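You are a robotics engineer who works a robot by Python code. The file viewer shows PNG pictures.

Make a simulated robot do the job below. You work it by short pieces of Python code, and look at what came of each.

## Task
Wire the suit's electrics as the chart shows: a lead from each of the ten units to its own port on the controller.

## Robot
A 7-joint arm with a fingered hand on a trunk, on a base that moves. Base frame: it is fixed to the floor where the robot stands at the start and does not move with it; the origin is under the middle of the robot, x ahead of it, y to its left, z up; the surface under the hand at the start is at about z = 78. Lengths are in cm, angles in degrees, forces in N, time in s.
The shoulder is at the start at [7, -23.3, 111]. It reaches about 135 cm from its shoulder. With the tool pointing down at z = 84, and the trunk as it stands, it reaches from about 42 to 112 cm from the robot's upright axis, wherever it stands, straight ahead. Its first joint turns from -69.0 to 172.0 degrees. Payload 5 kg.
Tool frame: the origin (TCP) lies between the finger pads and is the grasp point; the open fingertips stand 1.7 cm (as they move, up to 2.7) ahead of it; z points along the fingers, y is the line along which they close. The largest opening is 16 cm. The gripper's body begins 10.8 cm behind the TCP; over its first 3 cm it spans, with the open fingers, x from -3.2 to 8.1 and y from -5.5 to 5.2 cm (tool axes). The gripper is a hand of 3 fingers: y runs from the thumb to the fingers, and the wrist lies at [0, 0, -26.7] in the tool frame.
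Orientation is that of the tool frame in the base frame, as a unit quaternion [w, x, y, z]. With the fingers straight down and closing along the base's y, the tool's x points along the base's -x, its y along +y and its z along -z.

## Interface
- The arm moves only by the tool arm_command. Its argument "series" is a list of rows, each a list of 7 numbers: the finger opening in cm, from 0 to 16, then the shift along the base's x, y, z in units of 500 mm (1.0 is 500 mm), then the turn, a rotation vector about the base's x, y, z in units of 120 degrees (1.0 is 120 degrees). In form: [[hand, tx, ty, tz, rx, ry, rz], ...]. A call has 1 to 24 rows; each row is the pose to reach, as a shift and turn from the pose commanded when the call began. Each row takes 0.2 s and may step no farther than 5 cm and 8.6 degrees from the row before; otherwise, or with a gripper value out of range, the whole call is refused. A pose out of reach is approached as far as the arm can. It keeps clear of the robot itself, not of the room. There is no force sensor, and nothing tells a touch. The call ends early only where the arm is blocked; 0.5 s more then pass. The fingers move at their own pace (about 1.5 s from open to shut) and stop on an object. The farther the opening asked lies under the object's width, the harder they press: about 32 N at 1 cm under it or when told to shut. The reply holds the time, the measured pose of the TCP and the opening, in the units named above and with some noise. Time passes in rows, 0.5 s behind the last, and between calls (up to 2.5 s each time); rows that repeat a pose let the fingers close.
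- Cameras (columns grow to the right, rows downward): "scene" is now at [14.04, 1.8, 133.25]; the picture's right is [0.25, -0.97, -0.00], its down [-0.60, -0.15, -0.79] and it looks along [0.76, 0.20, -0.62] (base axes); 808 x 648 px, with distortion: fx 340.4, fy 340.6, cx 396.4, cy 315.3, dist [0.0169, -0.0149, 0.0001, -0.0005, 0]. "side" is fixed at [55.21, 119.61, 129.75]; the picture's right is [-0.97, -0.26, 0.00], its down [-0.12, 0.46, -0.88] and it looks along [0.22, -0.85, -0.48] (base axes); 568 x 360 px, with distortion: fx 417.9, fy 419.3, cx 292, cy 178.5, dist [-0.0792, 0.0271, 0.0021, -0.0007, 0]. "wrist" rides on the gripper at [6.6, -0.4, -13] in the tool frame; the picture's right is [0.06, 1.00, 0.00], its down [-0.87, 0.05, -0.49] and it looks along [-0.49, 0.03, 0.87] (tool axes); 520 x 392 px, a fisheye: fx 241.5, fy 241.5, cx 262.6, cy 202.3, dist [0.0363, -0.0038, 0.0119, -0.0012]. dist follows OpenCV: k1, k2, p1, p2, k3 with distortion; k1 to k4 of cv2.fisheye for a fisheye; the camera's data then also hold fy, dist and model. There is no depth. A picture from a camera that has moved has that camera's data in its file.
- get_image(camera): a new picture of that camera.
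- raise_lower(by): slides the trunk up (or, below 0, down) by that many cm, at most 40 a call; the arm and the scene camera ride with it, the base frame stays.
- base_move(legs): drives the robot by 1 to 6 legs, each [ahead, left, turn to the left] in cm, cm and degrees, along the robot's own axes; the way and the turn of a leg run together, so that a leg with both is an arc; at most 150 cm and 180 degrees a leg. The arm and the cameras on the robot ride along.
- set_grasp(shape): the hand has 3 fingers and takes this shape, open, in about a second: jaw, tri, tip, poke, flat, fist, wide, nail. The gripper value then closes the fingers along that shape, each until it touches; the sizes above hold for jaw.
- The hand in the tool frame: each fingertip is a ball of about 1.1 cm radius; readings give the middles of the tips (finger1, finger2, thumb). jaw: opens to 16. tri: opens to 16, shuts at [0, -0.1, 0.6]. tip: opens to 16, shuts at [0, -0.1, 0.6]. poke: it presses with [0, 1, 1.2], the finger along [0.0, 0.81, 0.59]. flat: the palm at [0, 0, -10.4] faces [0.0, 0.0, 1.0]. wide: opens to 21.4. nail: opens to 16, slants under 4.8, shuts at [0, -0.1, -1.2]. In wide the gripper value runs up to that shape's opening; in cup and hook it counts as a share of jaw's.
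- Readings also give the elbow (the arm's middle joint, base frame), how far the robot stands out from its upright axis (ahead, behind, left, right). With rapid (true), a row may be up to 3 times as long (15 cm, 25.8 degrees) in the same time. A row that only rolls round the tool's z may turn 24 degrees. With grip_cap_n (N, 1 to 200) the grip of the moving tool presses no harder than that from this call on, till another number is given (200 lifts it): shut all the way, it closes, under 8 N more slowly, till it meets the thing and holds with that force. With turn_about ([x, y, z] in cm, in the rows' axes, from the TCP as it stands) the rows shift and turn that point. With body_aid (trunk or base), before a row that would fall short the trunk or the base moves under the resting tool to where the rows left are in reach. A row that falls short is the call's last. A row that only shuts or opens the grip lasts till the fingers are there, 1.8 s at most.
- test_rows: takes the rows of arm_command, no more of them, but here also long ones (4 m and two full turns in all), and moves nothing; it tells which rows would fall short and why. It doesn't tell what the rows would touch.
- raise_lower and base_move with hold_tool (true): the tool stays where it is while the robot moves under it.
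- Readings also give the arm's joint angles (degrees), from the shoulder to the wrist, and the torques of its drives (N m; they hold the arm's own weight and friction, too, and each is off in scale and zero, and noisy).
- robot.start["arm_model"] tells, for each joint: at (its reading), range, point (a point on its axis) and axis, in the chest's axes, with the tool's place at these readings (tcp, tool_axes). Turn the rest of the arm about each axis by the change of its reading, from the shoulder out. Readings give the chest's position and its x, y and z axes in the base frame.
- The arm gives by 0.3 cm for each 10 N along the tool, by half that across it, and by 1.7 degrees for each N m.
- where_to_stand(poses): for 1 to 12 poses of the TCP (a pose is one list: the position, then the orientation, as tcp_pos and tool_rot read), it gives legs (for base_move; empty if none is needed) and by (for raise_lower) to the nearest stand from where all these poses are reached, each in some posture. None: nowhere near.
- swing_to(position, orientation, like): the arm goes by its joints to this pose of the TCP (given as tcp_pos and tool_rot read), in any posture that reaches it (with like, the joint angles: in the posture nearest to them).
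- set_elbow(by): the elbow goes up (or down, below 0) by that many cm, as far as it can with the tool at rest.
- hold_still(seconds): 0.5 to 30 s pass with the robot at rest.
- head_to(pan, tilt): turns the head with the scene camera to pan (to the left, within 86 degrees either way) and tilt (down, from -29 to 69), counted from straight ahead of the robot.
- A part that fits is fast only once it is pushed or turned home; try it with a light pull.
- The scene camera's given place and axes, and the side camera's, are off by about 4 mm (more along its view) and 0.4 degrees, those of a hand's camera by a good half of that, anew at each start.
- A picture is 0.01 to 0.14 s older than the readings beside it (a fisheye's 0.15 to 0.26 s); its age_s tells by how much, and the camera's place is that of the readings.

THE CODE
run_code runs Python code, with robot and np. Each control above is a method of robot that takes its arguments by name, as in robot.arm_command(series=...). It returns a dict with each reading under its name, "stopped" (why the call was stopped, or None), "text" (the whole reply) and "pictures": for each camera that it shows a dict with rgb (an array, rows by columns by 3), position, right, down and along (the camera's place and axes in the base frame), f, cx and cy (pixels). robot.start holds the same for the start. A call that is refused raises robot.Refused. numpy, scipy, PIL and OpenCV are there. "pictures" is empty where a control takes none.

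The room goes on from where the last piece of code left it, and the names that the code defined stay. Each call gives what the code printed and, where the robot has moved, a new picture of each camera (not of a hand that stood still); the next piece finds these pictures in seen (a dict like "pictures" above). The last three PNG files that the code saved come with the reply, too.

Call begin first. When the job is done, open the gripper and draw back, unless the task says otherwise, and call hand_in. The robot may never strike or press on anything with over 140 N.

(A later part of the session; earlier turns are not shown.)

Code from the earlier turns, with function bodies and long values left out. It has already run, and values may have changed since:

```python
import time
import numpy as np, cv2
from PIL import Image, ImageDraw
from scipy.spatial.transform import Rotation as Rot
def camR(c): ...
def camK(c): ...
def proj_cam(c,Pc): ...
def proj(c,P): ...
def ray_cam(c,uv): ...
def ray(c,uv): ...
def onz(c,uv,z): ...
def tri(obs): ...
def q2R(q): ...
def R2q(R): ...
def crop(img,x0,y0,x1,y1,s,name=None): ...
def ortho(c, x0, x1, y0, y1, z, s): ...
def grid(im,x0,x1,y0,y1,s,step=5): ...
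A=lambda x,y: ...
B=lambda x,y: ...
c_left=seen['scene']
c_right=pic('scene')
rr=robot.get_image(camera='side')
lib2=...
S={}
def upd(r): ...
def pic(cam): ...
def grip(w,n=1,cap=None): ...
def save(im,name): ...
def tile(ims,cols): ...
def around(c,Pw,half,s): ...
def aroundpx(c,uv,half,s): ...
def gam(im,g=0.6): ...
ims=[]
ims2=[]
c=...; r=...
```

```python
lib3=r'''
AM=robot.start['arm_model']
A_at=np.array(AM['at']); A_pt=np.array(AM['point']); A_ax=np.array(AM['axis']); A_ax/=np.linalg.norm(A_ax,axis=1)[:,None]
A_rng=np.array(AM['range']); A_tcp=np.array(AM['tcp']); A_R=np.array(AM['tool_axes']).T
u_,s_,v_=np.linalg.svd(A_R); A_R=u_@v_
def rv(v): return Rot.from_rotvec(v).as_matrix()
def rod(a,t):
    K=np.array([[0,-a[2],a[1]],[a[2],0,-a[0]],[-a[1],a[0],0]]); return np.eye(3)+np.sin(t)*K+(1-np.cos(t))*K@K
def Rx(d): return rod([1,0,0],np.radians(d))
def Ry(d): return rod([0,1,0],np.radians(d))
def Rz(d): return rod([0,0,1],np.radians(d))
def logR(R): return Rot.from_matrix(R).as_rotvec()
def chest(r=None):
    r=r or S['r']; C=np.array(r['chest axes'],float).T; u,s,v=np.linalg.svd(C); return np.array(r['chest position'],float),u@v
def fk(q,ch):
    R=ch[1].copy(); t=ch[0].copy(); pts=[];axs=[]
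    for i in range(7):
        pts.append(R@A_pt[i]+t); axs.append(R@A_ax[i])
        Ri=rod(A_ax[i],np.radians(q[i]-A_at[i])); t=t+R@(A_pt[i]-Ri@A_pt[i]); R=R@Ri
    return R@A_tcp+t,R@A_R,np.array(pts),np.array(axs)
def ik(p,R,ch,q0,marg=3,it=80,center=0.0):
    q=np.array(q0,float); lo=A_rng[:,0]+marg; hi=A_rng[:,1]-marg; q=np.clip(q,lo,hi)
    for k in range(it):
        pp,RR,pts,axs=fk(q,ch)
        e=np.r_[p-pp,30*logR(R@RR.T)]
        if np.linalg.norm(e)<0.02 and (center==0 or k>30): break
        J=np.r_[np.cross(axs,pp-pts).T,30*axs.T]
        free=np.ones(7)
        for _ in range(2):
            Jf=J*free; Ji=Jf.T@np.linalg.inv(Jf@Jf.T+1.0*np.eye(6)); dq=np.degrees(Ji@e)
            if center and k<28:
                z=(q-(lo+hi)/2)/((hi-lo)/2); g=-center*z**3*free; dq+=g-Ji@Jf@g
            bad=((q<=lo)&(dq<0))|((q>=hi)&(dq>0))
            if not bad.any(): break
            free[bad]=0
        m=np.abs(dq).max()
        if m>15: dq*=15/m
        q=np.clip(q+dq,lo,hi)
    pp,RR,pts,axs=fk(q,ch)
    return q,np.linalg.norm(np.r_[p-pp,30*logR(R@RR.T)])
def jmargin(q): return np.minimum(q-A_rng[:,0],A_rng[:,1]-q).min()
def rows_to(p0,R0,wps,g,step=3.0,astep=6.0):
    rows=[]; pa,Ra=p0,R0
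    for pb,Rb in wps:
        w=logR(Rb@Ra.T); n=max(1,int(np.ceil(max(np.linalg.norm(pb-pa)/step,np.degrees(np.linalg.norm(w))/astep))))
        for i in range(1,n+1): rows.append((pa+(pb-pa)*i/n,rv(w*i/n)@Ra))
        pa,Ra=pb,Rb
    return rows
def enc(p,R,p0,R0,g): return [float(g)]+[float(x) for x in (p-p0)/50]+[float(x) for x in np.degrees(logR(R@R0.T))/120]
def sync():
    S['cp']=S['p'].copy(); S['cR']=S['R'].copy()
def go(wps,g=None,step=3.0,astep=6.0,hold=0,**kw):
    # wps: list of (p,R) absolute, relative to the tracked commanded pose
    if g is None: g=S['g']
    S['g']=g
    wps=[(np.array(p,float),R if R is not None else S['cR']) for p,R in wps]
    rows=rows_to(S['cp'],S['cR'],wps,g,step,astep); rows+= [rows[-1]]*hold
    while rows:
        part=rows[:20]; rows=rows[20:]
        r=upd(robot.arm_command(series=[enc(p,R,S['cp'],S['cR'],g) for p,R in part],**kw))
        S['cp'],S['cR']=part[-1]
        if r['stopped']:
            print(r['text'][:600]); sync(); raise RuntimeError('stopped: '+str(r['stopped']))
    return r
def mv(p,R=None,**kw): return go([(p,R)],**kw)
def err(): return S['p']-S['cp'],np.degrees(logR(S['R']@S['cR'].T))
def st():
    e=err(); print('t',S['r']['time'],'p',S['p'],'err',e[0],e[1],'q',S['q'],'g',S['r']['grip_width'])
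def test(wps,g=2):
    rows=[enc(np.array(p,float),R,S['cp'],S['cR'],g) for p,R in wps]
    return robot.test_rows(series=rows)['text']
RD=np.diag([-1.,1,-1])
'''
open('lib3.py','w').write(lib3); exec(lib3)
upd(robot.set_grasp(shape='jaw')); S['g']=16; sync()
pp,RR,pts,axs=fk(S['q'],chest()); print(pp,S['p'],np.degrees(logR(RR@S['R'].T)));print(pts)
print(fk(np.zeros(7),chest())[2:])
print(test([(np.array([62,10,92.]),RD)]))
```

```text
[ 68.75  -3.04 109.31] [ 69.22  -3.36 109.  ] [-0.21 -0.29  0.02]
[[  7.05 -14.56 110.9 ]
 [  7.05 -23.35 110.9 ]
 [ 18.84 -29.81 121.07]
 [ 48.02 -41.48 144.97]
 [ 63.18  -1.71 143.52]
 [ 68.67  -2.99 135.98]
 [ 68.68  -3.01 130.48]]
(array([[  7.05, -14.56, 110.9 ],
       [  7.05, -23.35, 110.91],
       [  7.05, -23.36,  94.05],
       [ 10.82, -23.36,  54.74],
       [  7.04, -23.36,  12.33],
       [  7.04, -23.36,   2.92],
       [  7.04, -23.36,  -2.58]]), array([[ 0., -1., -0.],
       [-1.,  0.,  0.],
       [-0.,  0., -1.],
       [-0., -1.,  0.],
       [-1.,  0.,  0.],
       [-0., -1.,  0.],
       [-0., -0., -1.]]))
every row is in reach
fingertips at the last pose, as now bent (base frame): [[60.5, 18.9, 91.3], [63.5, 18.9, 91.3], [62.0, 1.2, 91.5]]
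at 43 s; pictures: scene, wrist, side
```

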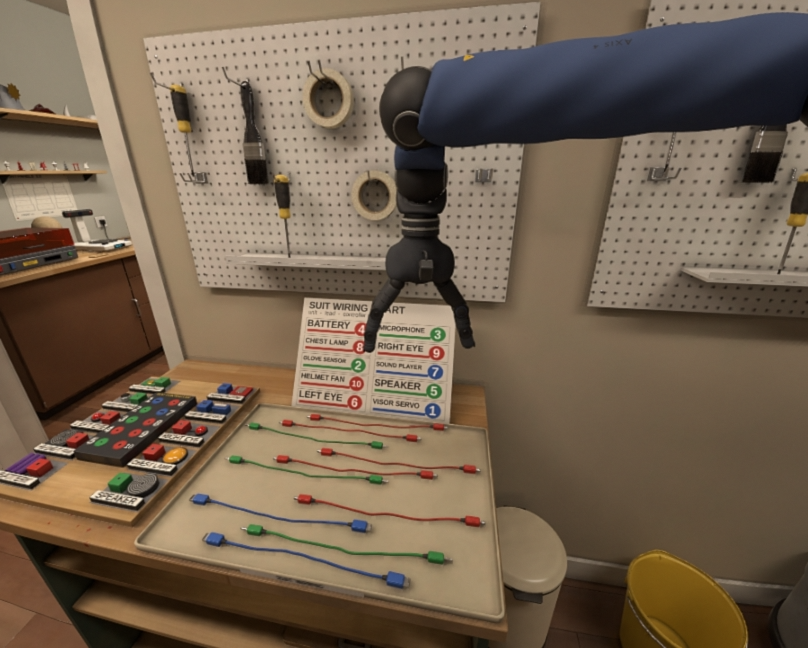

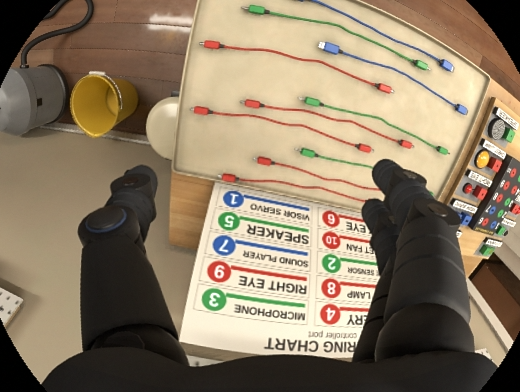

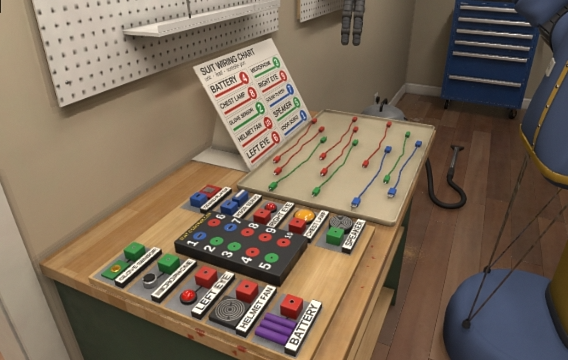

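```python
TH=-9.5
RT=Rz(TH)
V=[]
def snap(cams=('wrist',),wait=0.5):
    if wait: upd(robot.hold_still(seconds=wait))
    out=[]
    for cam in cams:
        c=pic(cam); c['tp']=S['p'].copy(); c['tR']=S['R'].copy(); c['cam']=cam; c['cp']=S['cp'].copy(); c['cR']=S['cR'].copy(); c['tips']=np.array(S['r']['fingertips']); c['q']=S['q'].copy()
        V.append(c); out.append(c)
    return out if len(out)>1 else out[0]
mv([62,22,90],RT@RD,g=16); st()
mv([61,26,83.5]); st(); c1=snap()
mv([66,22,83.5]); st(); c2=snap()
mv([56,26,83.5]); st(); c3=snap()
save(crop(c1['rgb'],130,20,390,240,4),'a.png'); save(crop(c2['rgb'],130,20,390,240,4),'b.png')
```

```text
t 45.7 p [61.96 22.36 89.95] err [-0.04  0.36 -0.05] [-0.35 -0.09  0.44] q [ 121.9   -1.2 -108.   102.   -65.5   27.1  113.2] g 15.98
t 46.9 p [60.85 25.95 83.48] err [-0.15 -0.05 -0.02] [-0.25 -0.21  0.32] q [ 117.2   -5.8 -109.6   99.8  -63.7   22.7  115.4] g 15.98
t 48.4 p [65.83 22.08 83.58] err [-0.17  0.08  0.08] [-0.23  0.02 -0.02] q [ 117.5   -2.4 -112.8   98.   -62.8   23.8  110.2] g 15.98
t 50.2 p [55.96 25.97 83.3 ] err [-0.04 -0.03 -0.2 ] [-0.24 -0.1  -0.26] q [ 117.7   -5.9 -107.6  105.4  -63.4   21.   121.6] g 15.98
at 51 s; pictures: scene, wrist, side, a.png, b.png
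```

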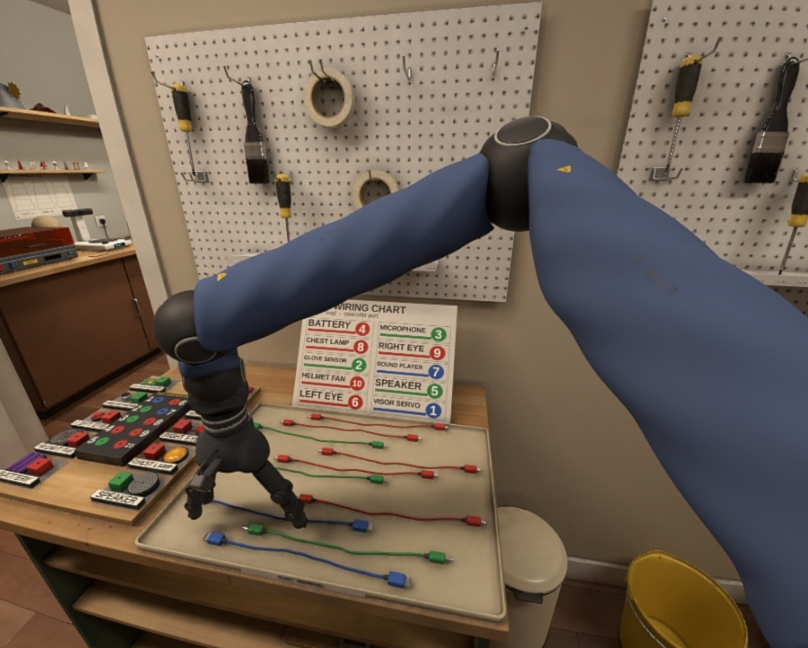

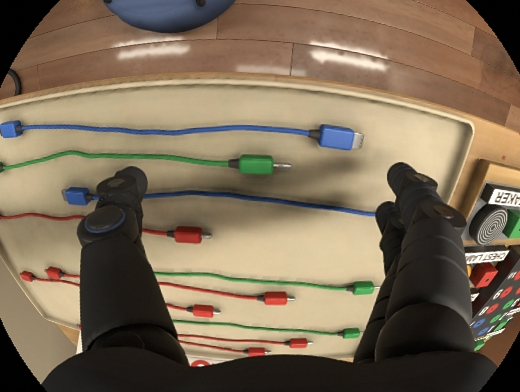

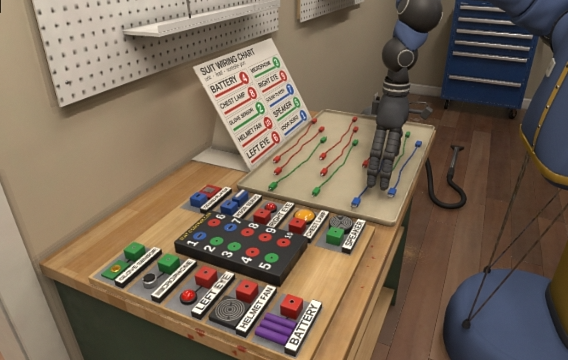

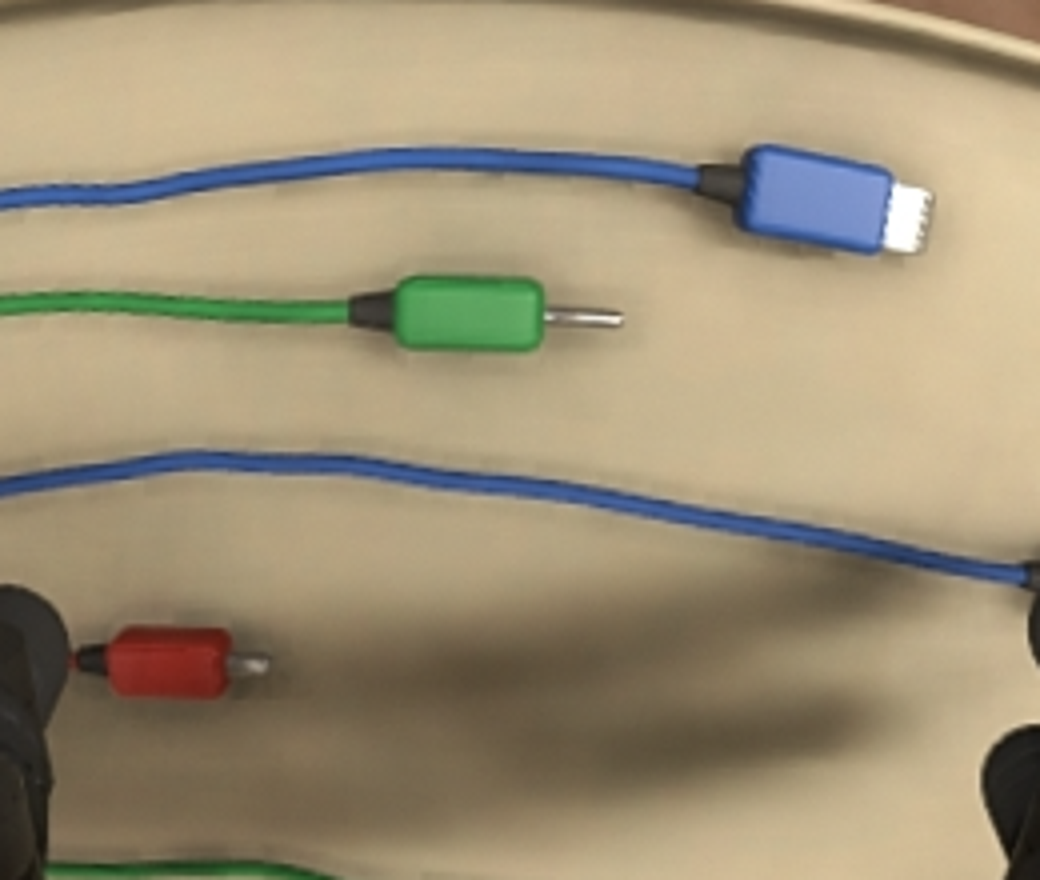

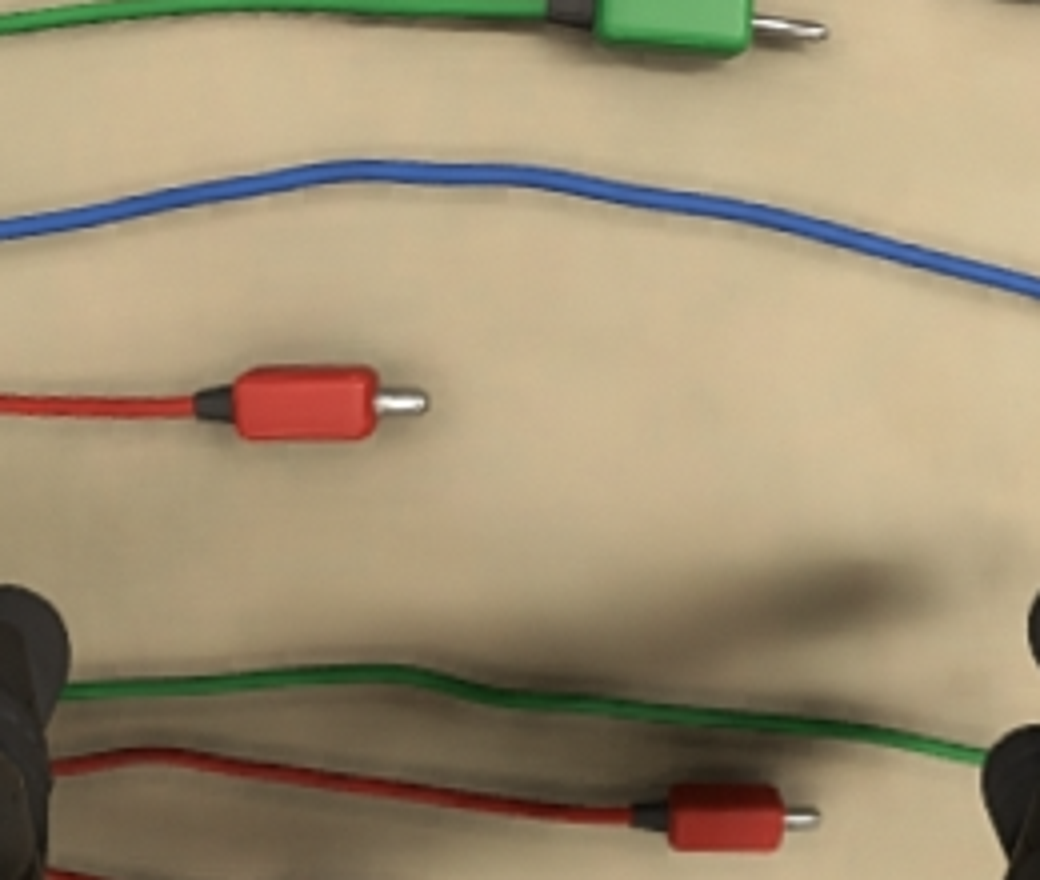

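```python
C4=lambda x,y:(130+(x+.5)/4-.5,20+(y+.5)/4-.5)
print('green tip',*tri([(c1,C4(622,319)),(c2,C4(829,32))]))
print('green boot',*tri([(c1,C4(350,311)),(c2,C4(549,8))]))
print('red tip',*tri([(c1,C4(272,664)),(c2,C4(430,403))]))
print('red boot',*tri([(c1,C4(78,660)),(c2,C4(195,405))]))
def patch(c,ctr,yaw,L,W,s,z=None):
    # top view, image right = direction yaw
    a=Rz(yaw)@[1,0,0]; b=Rz(yaw)@[0,-1,0]
    U=(np.arange(int(L*s))+.5)/s-L/2; Vv=(np.arange(int(W*s))+.5)/s-W/2
    UU,VV=np.meshgrid(U,Vv); Pw=np.array(ctr)+UU.ravel()[:,None]*a+VV.ravel()[:,None]*b
    uv=proj(c,Pw).astype(np.float32)
    return cv2.remap(c['rgb'],uv[:,0].reshape(UU.shape),uv[:,1].reshape(UU.shape),cv2.INTER_CUBIC)
def ticks(im,s,step=0.5):
    im=Image.fromarray(im); d=ImageDraw.Draw(im,'RGBA'); w,h=im.size
    for k in range(-40,41):
        x=w/2+k*step*s; y=h/2+k*step*s; al=110 if k==0 else 45
        d.line([(x,0),(x,h)],fill=(0,255,255,al)); d.line([(0,y),(w,y)],fill=(0,255,255,al))
    return im
g=onz(c1,C4(468,314),78.9)[0]; b=onz(c1,C4(815,198),78.9)[0]; rd=onz(c2,C4(305,403),78.9)[0]
print(g,b,rd)
ims=[ticks(patch(c,p,80.5,7,3.5,70),70) for p in (g,b,rd) for c in (c1,c2,c3)]
save(tile(ims,3),'a.png')
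```

```text
green tip [56.03 28.04 79.3 ] [0.5531703067699112, 0.571652357409075]
green boot [55.39 23.36 79.24] [0.1792387442611979, 0.1910529130919644]
red tip [62.07 20.55 79.14] [0.40405357547000537, 0.46028598941300125]
red boot [61.44 16.25 79.22] [0.61304068736717, 0.7081817249253823]
[55.75 25.39 78.9 ] [54.07 31.68 78.9 ] [61.77 18.2  78.9 ]
at 51 s; pictures: a.png
```

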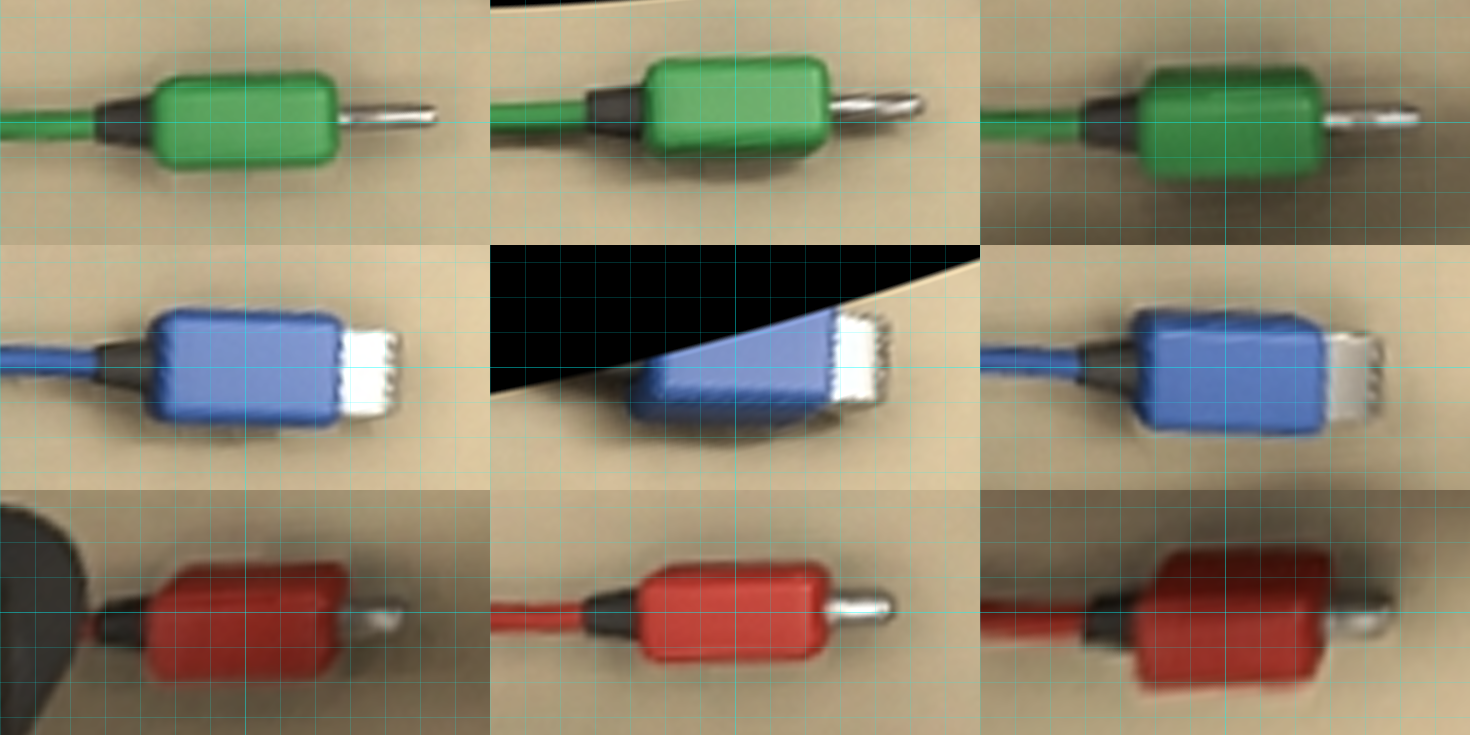

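```python
lib4=r'''
UP=np.array([0,0,1.])
def W(u,v,z): return RT@np.array([u,v,z],float)
def T(p): return np.asarray(p)@RT
def hd(deg): return RT@Rz(deg)@np.array([1.,0,0])   # horizontal direction, angle from the table's u axis
def pinchR(a,t,phi,beta):
    ph=np.radians(phi); b=np.radians(beta)
    m=a*np.cos(ph)+t*np.sin(ph); z=a*np.sin(ph)-t*np.cos(ph); n=np.cross(z,m)
    return np.stack([m*np.cos(b)-n*np.sin(b),m*np.sin(b)+n*np.cos(b),z],1)
PC=np.array([-0.75,-0.05,0.55])
def best_ik(p,R,ch,n=12,seed=0,q0=None):
    rs=np.random.RandomState(seed); best=None
    for k in range(n):
        qi=np.array([60,30,-40,90,0,0,0.])+rs.randn(7)*[40,25,50,15,30,40,90] if (k or q0 is None) else q0
        q,e=ik(p,R,ch,qi,center=8,it=70)
        if e<0.1:
            pts=fk(q,ch)[2]
            if pts[3,2]<88 or pts[4,2]<88: continue
            s=jmargin(q)
            if best is None or s>best[0]: best=(s,q,pts)
    return best
'''
open('lib4.py','w').write(lib4); exec(lib4)
t0=time.time()
poses={'pick+v near':(W(52,35,80),pinchR(hd(90),UP,55,25)),'pick+v far':(W(78,40,80),pinchR(hd(90),UP,55,25)),
'pick-v':(W(65,40,80),pinchR(hd(-90),UP,55,25)),'pick+u':(W(70,42,80),pinchR(hd(0),UP,55,25)),'pick-45':(W(70,40,80),pinchR(hd(-45),UP,55,25)),
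'ins glove':(W(87,83,84),pinchR(-UP,hd(180),55,25)),'ins speaker':(W(54,63,84),pinchR(-UP,hd(180),55,25)),'ins p3':(W(70,75,84),pinchR(-UP,hd(180),55,25)),
'ins p3 t-v':(W(70,75,84),pinchR(-UP,hd(-90),55,25)),'ins p3 t+v':(W(70,75,84),pinchR(-UP,hd(90),55,25))}
for (bu,bv,bz) in [(0,70,111),(0,70,130),(-10,80,125)]:
    ch=(W(bu,bv,bz),RT); print('stand',bu,bv,bz)
    for k,(p,R) in poses.items():
        b=best_ik(p,R,ch,n=6); print('  ',k,None if b is None else (round(b[0]),b[1].round(),T(b[2][3]).round()))
print(time.time()-t0)
```

```text
stand 0 70 111
   pick+v near (23, array([ 58.,  90., -69., 121., -47.,  40., 107.]), array([ 11.,  -9., 110.]))
   pick+v far (24, array([ 74.,  62., -76.,  91., -60.,  41., 102.]), array([ 35.,  -1., 104.]))
   pick-v None
   pick+u (5, array([  58.,   63.,  -64.,  139.,  -69.,  -61., -151.]), array([32., -2., 98.]))
   pick-45 None
   ins glove (12, array([ 106.,    8., -107.,   96.,  -72.,  -21.,   62.]), array([ 61.,  42., 125.]))
   ins speaker None
   ins p3 (12, array([ 116.,   12., -114.,  124.,  -72.,  -21.,   85.]), array([ 57.,  39., 135.]))
   ins p3 t-v (27, array([ 92.,  38., -89., 112., -57.,  11., -37.]), array([ 53.,  15., 113.]))
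   ins p3 t+v (3, array([ 122.,  -14., -132.,   90.,  -81.,   35.,  149.]), array([ 53.,  64., 138.]))
stand 0 70 130
   pick+v near (33, array([ 42.,  81., -72., 111., -40.,  34.,  94.]), array([ 15.,  -8., 122.]))
   pick+v far (29, array([ 61.,  57., -77.,  81., -55.,  38.,  91.]), array([ 36.,   2., 115.]))
   pick-v None
   pick+u None
   pick-45 (5, array([  50.,   48.,  -88.,  121.,   15., -109.,  167.]), array([ 38.,   8., 105.]))
   ins glove (13, array([ 83.,  10., -99.,  89., -71., -40.,  51.]), array([ 62.,  41., 123.]))
   ins speaker (3, array([ 104.,    5., -135.,  141.,  -76.,  -49.,  114.]), array([ 62.,  45., 141.]))
   ins p3 (10, array([  95.,   11., -117.,  117.,  -74.,  -40.,   82.]), array([ 62.,  39., 134.]))
   ins p3 t-v (33, array([ 76.,  37., -91., 107., -51.,   1., -50.]), array([ 52.,  16., 119.]))
   ins p3 t+v (3, array([ 104.,  -15., -134.,   84.,  -81.,   21.,  153.]), array([ 59.,  64., 141.]))
stand -10 80 125
   pick+v near (28, array([ 56.,  78., -75.,  94., -56.,  45.,  86.]), array([ 10.,   3., 117.]))
   pick+v far (22, array([ 78.,  49., -96.,  56., -62.,  56.,  79.]), array([ 35.,  17., 117.]))
   pick-v None
   pick+u (3, array([ -63.,  144.,    5.,  119.,   18.,  -50., -164.]), array([ 39.,  24., 143.]))
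   pick-45 (16, array([ 46.,  52., -75., 113.,  34., -99., 136.]), array([ 24.,  15., 100.]))
   ins glove (16, array([ 83.,  18., -92.,  84., -68., -37.,  34.]), array([ 51.,  43., 119.]))
   ins speaker (8, array([  96.,   41., -114.,  136.,  -75.,  -46.,   69.]), array([ 41.,  23., 128.]))
   ins p3 (13, array([  92.,   28., -105.,  113.,  -71.,  -39.,   57.]), array([ 48.,  34., 126.]))
   ins p3 t-v (33, array([ 86.,  41., -97.,  96., -51.,  16., -57.]), array([ 41.,  23., 121.]))
   ins p3 t+v (3, array([ 107.,   -8., -137.,   79.,  -81.,   21.,  140.]), array([ 50.,  67., 139.]))
8.850157976150513
at 51 s; pictures: none, as the robot has not moved
```

```python
mv([58,15,100],g=16); st()
def drive_to(u,v,head=0,**kw):
    x,y,h=S['r']['robot x, y, heading']; tgt=W(u,v,0); d=Rz(-h)@(tgt-np.array([x,y,0])); dh=(TH+head-h+180)%360-180
    legs=[]
    if np.hypot(d[0],d[1])>0.5: legs.append([float(d[0]),float(d[1]),0])
    if abs(dh)>0.3: legs.append([0,0,float(dh)])
    r=upd(robot.base_move(legs=legs,**kw)); sync(); print('base',T([*r['robot x, y, heading'][:2],0]),r['robot x, y, heading'][2]-TH,'tcp',T(S['p']))
    return r
r=upd(robot.base_move(legs=[[0,0,-9.3]])); sync()
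r=drive_to(0,68); print(r['text'])
upd(robot.head_to(pan=-10,tilt=42))
```

```text
t 53.1 p [ 58.05  14.86 100.02] err [ 0.05 -0.14  0.02] [-0.11  0.01 -0.14] q [ 129.     7.7 -102.9  110.5  -69.1   33.2  114.2] g 15.98
base [-0.06 68.61  0.  ] 0.09999999999999964 tcp [ 57.59  83.36 100.06]
time: 58.0
tcp_pos: [70.56, 72.71, 100.06]
tool_rot: [0.001, 0.165, 0.986, -0.002]
grip_width: 15.98
shape: jaw
fingertips: [[1.5, 9.01, 0.55], [-1.53, 9.04, 0.7], [-0.05, -9.22, 0.5]]
joint angles: [128.9, 7.7, -102.9, 110.5, -69.1, 33.2, 114.2]
joint torques: [38.52, 5.3, 18.09, -10.21, 0.12, -0.02, -0.05]
elbow: [57.04, 32.13, 145.54]
trunk travel left (down, up): [-50.0, 44.0]
robot x, y, heading: [11.26, 67.68, -9.4]
stands out: [64.0, 28.0, 28.0, 35.8]
chest position: [11.29, 67.26, 110.95]
chest axes: [[0.9867, -0.1625, -0.0041], [0.1626, 0.9867, 0.0021], [0.0037, -0.0027, 1.0]]
head pan, tilt: [0.0, 22.0]
at 59 s; pictures: scene, wrist, side
```

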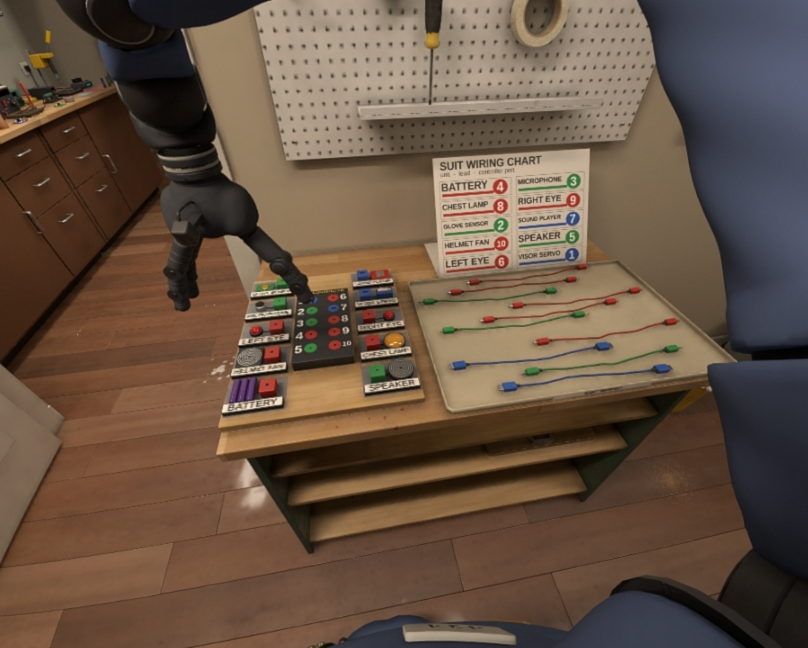

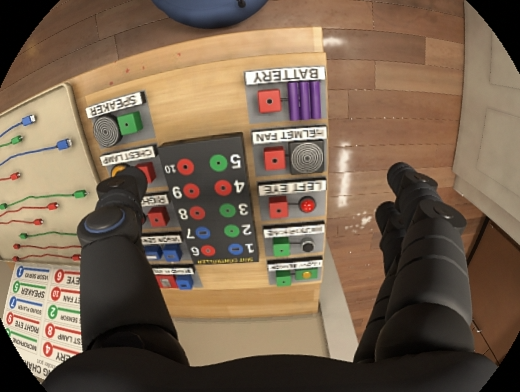

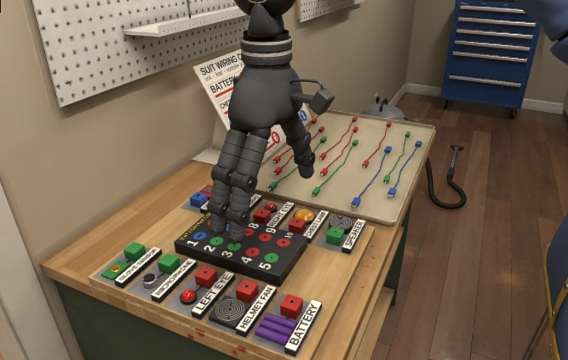

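```python
SV=[]
views=[((62,73,87),0,0,0),((70,73,87),0,0,0),((78,73,87),0,0,0),((84,73,88),0,0,0),((84,82,87),0,0,0),((74,82,87),0,0,0),((62,82,87),0,0,0),
((62,64,87),0,0,0),((74,64,87),0,0,0),((84,66,87),0,0,0),((70,72,90),45,0,0),((70,72,90),90,0,0),((70,72,90),-45,0,0),((70,72,90),0,25,0),((70,72,90),0,0,25),((70,72,96),20,-15,10)]
for p,yaw,pit,rol in views:
    R=RT@Rz(yaw)@Ry(-pit)@Rx(rol)@RD
    tx=test([(W(*p),R)],16)
    if not tx.startswith('every'): print(p,yaw,pit,rol,tx[:200]); continue
    mv(W(*p),R,g=16); SV.append(snap(wait=0.6)); st()
save(tile([c['rgb'] for c in SV[:9]],3),'a.png'); save(tile([c['rgb'] for c in SV[9:]],3),'b.png')
save(crop(SV[1]['rgb'],140,40,380,280,5),'c.png')
```

```text
t 61.5 p [73.08 61.85 86.89] err [-0.12  0.08 -0.11] [ 0.12  0.1  -0.02] q [ 121.4   15.6 -112.8  116.3  -64.5   20.9   99.6] g 15.98
t 63.8 p [81.11 60.64 86.62] err [ 0.02  0.19 -0.38] [ 0.12  0.1  -0.02] q [ 120.2   13.8 -115.8  105.4  -65.    23.3   90.3] g 15.98
t 65.6 p [88.95 59.29 86.83] err [-0.03  0.16 -0.17] [ 0.11 -0.01 -0.02] q [ 119.1   11.2 -118.9   94.   -65.4   26.6   81.6] g 15.98
t 67.2 p [95.01 58.1  87.92] err [ 0.11 -0.03 -0.08] [ 0.11 -0.01 -0.02] q [ 118.5    8.1 -121.5   83.8  -66.    30.6   74.6] g 15.98
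t 69.0 p [96.47 67.18 86.9 ] err [ 0.09  0.17 -0.1 ] [ 0.11 -0.01 -0.02] q [ 116.8   -0.1 -120.6   77.1  -65.8   32.5   77.2] g 15.98
t 70.8 p [86.63 68.75 86.91] err [ 0.11  0.09 -0.09] [ 0.11 -0.01 -0.02] q [ 118.2    4.8 -114.9   93.6  -65.9   26.4   88.5] g 15.98
t 72.5 p [74.82 70.78 86.92] err [ 0.14  0.14 -0.08] [ 0.11 -0.01 -0.14] q [ 119.2    7.2 -109.5  109.3  -65.7   22.1  102.2] g 15.98
t 75.0 p [71.62 53.01 86.8 ] err [-0.09  0.12 -0.2 ] [ 0.11 -0.01 -0.14] q [ 122.1   24.6 -114.6  121.   -66.4   19.4   94.4] g 15.98
t 76.9 p [83.72 51.18 87.01] err [0.17 0.27 0.01] [ 0.11 -0.01 -0.14] q [ 120.1   20.9 -118.4  104.1  -67.    22.9   81.1] g 15.98
t 78.9 p [93.96 51.21 86.97] err [ 0.22 -0.02 -0.03] [ 0.11 -0.01 -0.14] q [ 118.    14.4 -121.7   87.5  -67.    27.8   71.5] g 15.98
t 81.6 p [80.86 59.62 89.94] err [-0.06  0.16 -0.06] [-0.07 -0.14  0.14] q [ 125.2   13.8 -118.6  106.2  -62.2   27.1   45.4] g 15.98
t 84.3 p [81.04 59.58 89.82] err [ 0.12  0.12 -0.18] [0.25 0.06 0.01] q [ 129.    11.8 -124.4  106.7  -55.1   29.5    2.6] g 15.98
t 90.1 p [81.08 59.44 89.86] err [ 0.16 -0.02 -0.14] [-0.31 -0.1   0.24] q [ 121.1   15.4 -113.2  105.4  -68.6   24.6  133.4] g 15.98
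t 93.0 p [81.   59.47 89.87] err [ 0.08  0.01 -0.13] [-0.35 -0.12 -0.09] q [ 127.6   13.3 -117.9  120.8  -62.8   -1.9  104.2] g 15.98
t 95.4 p [80.89 59.55 89.88] err [-0.03  0.09 -0.12] [-0.07  0.11  0.  ] q [ 117.9   31.1 -113.5  112.8  -46.8   21.    88.7] g 15.98
t 97.6 p [80.93 59.64 95.85] err [ 0.01  0.18 -0.15] [-0.16  0.06 -0.1 ] q [ 127.    12.6 -122.2   94.7  -62.3   51.7   62.4] g 15.98
at 98 s; pictures: scene, wrist, side, a.png, b.png, c.png
```

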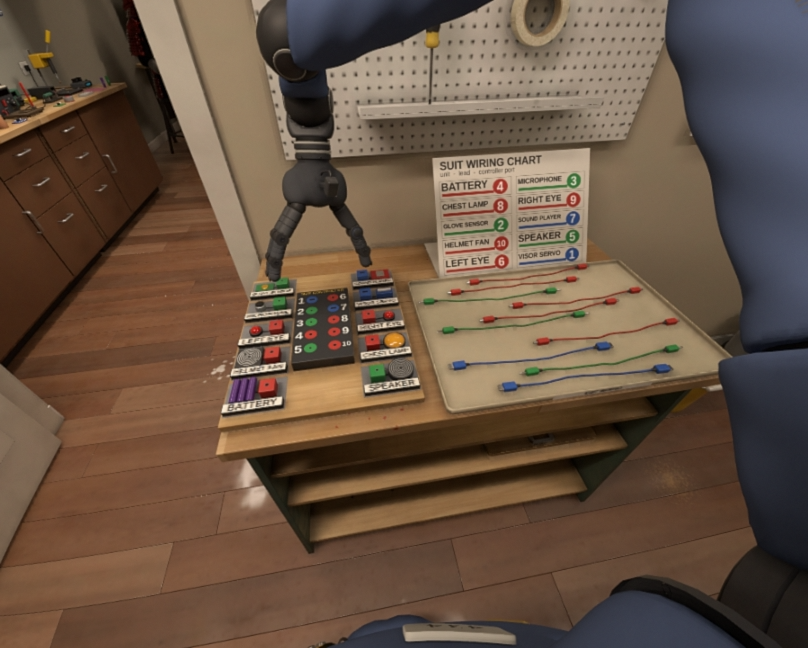

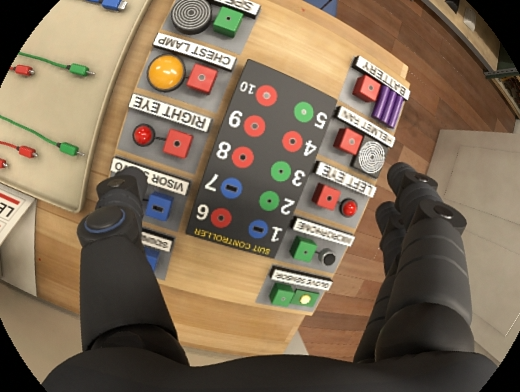

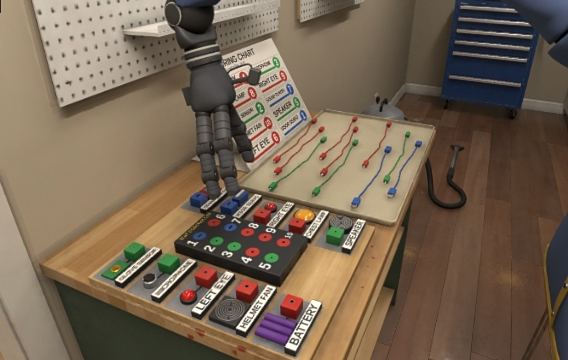

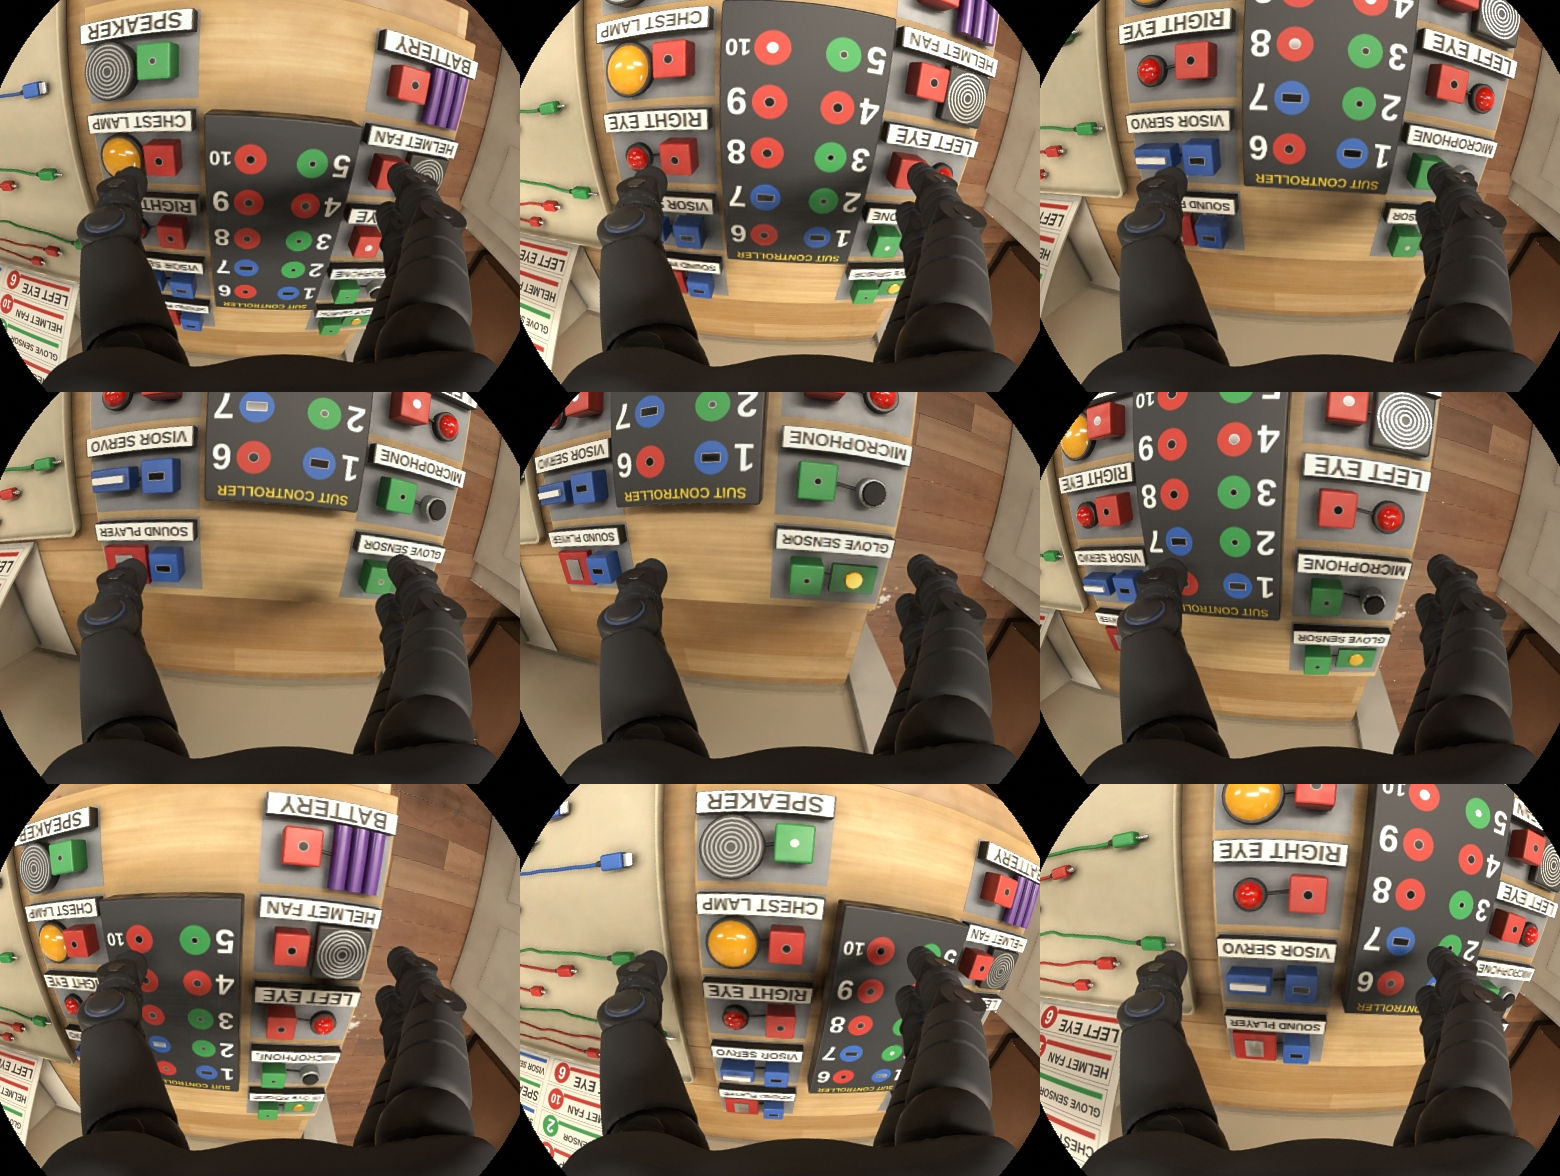

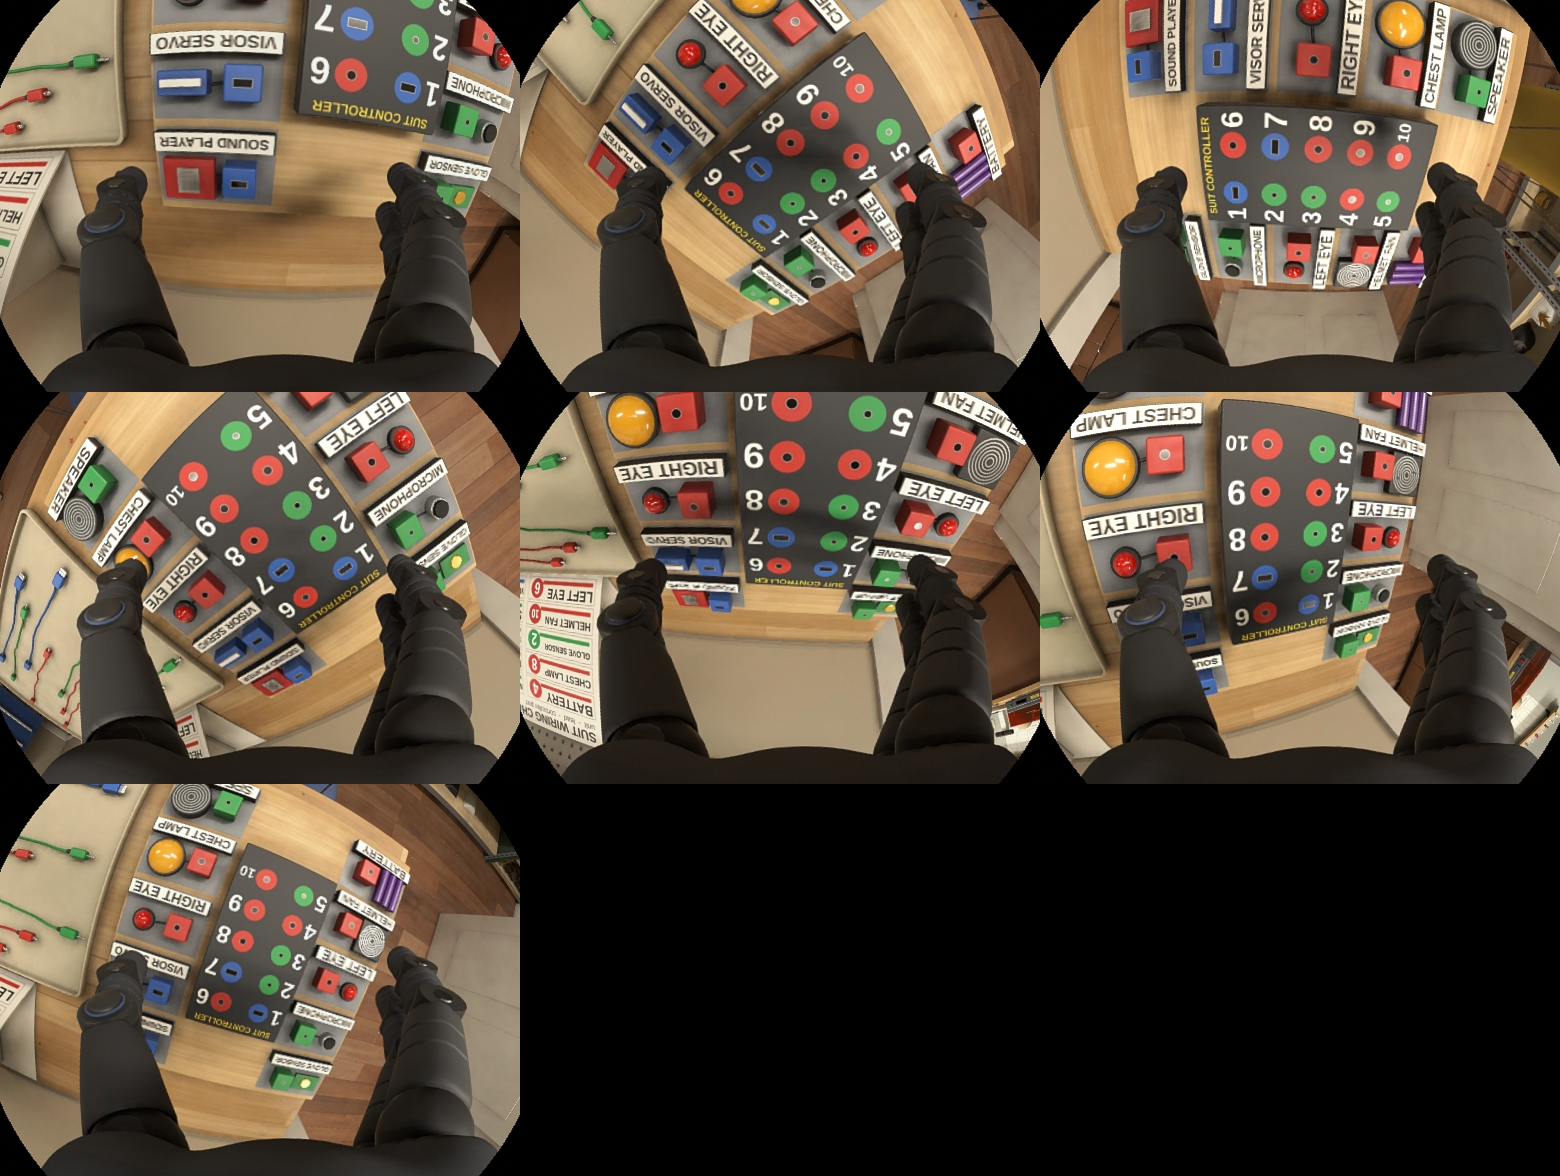

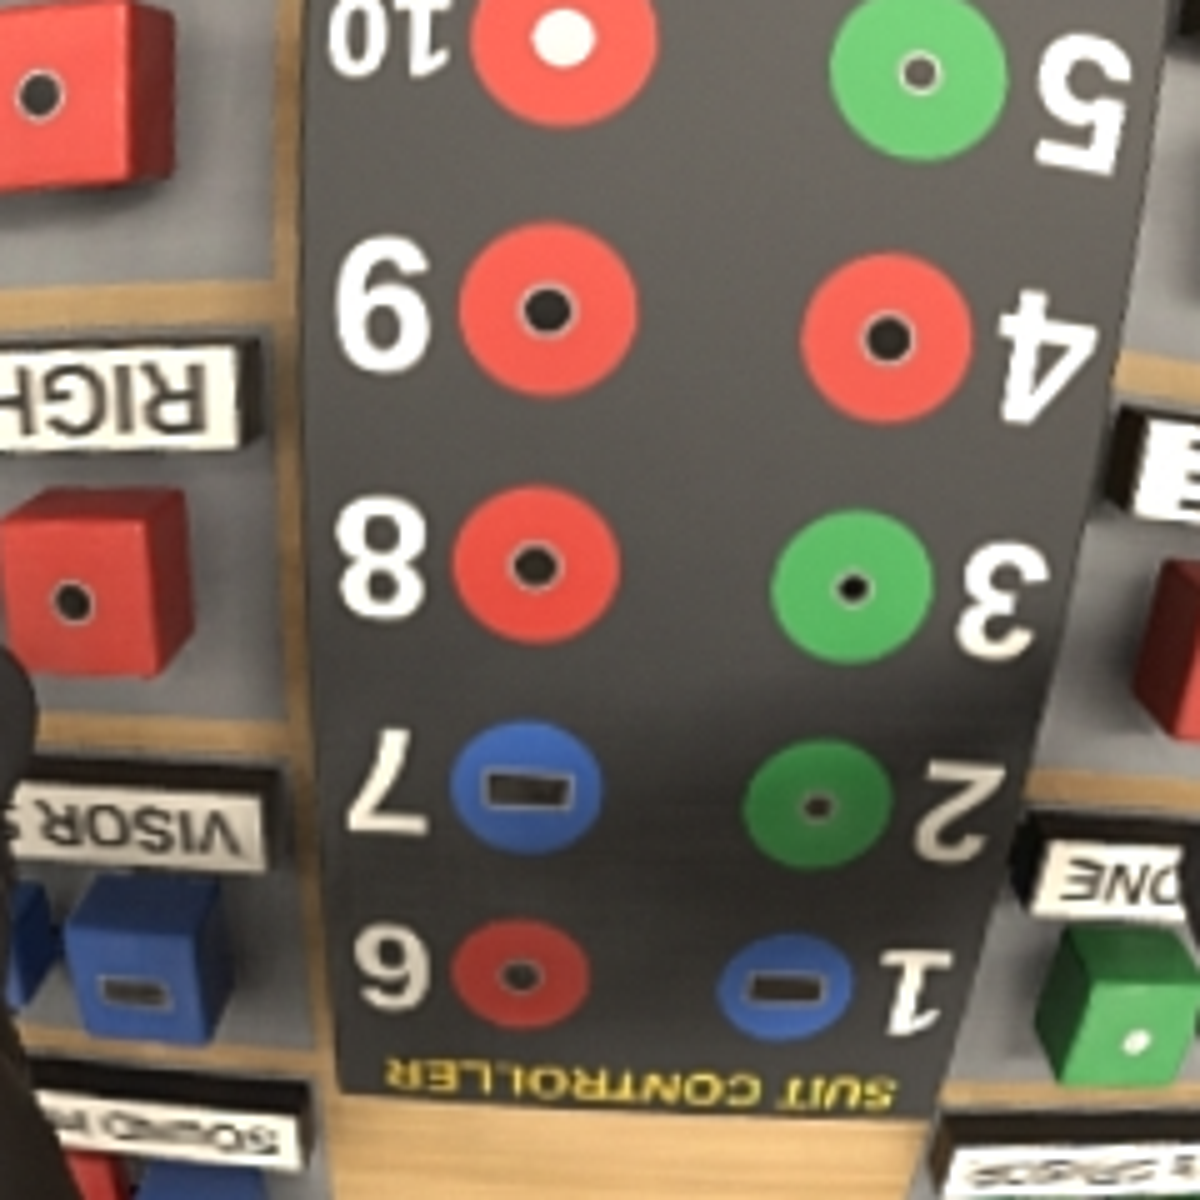

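```python
lib5=r'''
from scipy import ndimage as ndi
from scipy.optimize import least_squares
COL={'p1':'b','p2':'g','p3':'g','p4':'r','p5':'g','p6':'r','p7':'b','p8':'r','p9':'r','p10':'r',
'glove':'g','mic':'g','leye':'r','fan':'r','batt':'r','sound':'b','visor':'b','reye':'r','chest':'r','speaker':'g'}
def chroma(im,col):
    f=im.astype(np.float32); r,g,b=f[...,0],f[...,1],f[...,2]
    if col=='r': return r-np.maximum(g,b)
    if col=='g': return g-np.maximum(r,b)
    return b-r
def planepatch(c,ctr,half,s):
    U=(np.arange(int(2*half*s))+.5)/s-half
    UU,VV=np.meshgrid(U,U,indexing='ij'); Pw=np.array(ctr)+UU.ravel()[:,None]*RT[:,0]+VV.ravel()[:,None]*RT[:,1]
    uv=proj(c,Pw).astype(np.float32)
    return cv2.remap(c['rgb'],uv[:,0].reshape(UU.shape),uv[:,1].reshape(UU.shape),cv2.INTER_CUBIC),UU,VV
def find_hole(c,ctr,col,isctl,search=0.7):
    uv=proj(c,ctr)[0]; h,w=c['rgb'].shape[:2]
    if not(12<uv[0]<w-12 and 12<uv[1]<h-12): return None
    d=np.array(ctr)-c['position']
    if -d[2]/np.linalg.norm(d)<0.5: return None
    s=25
    im,UU,VV=planepatch(c,ctr,2.0,s); ch=chroma(im,col)
    ref=np.percentile(ch[np.hypot(UU,VV)<1.1],70)
    if ref<22: return None
    m=ch>ref*0.5; fill=ndi.binary_fill_holes(m); lab,n=ndi.label(fill&~m); best=None
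    lo,hi={'r':(0.2,0.8),'g':(0.08,0.5),'b':(0.55,1.6)}[col]
    for k in range(1,n+1):
        mk=lab==k; A=mk.sum()/s/s
        if not lo<A<hi: continue
        dm=ndi.binary_dilation(mk,iterations=3); ring=ndi.binary_dilation(dm,iterations=3)&~dm
        rf=np.median(ch[ring]); wgt=np.clip((rf*0.8-ch)/(rf*0.6),0,1)*dm
        if wgt.sum()<=0: continue
        o=np.array([(wgt*UU).sum(),(wgt*VV).sum()])/wgt.sum()
        if np.hypot(*o)>search: continue
        best=o
        if isctl:
            l2,_=ndi.label(fill); disc=l2==l2[mk][0]; Ad=disc.sum()/s/s
            o2=np.array([UU[disc].mean(),VV[disc].mean()])
            if np.hypot(*(o2-o))<0.07: best=(o+o2)/2
    if best is None: return None
    return proj(c,np.array(ctr)+RT@np.r_[best,0])[0]
'''
open('lib5.py','w').write(lib5); exec(lib5)
PT={}
for i in range(5):
    PT['p%d'%(i+1)]=np.array([77.4-3.85*i,75.5,82.1]); PT['p%d'%(i+6)]=np.array([77.4-3.85*i,70.7,82.1])
for i,(l,r_) in enumerate(zip(['glove','mic','leye','fan','batt'],['sound','visor','reye','chest','speaker'])):
    PT[l]=np.array([87-8*i,83.1,81.7]); PT[r_]=np.array([86.7-8*i,63,81.7])
im=ortho(SV[-1],55,105,40,85,82,22); 
im=Image.fromarray(im); d=ImageDraw.Draw(im)
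for k,p in PT.items():
    w=W(*p); x=(85-w[1])*22; y=(105-w[0])*22; d.ellipse([x-3,y-3,x+3,y+3],fill='yellow')
save(im,'a.png')
```

```text
at 98 s; pictures: a.png
```

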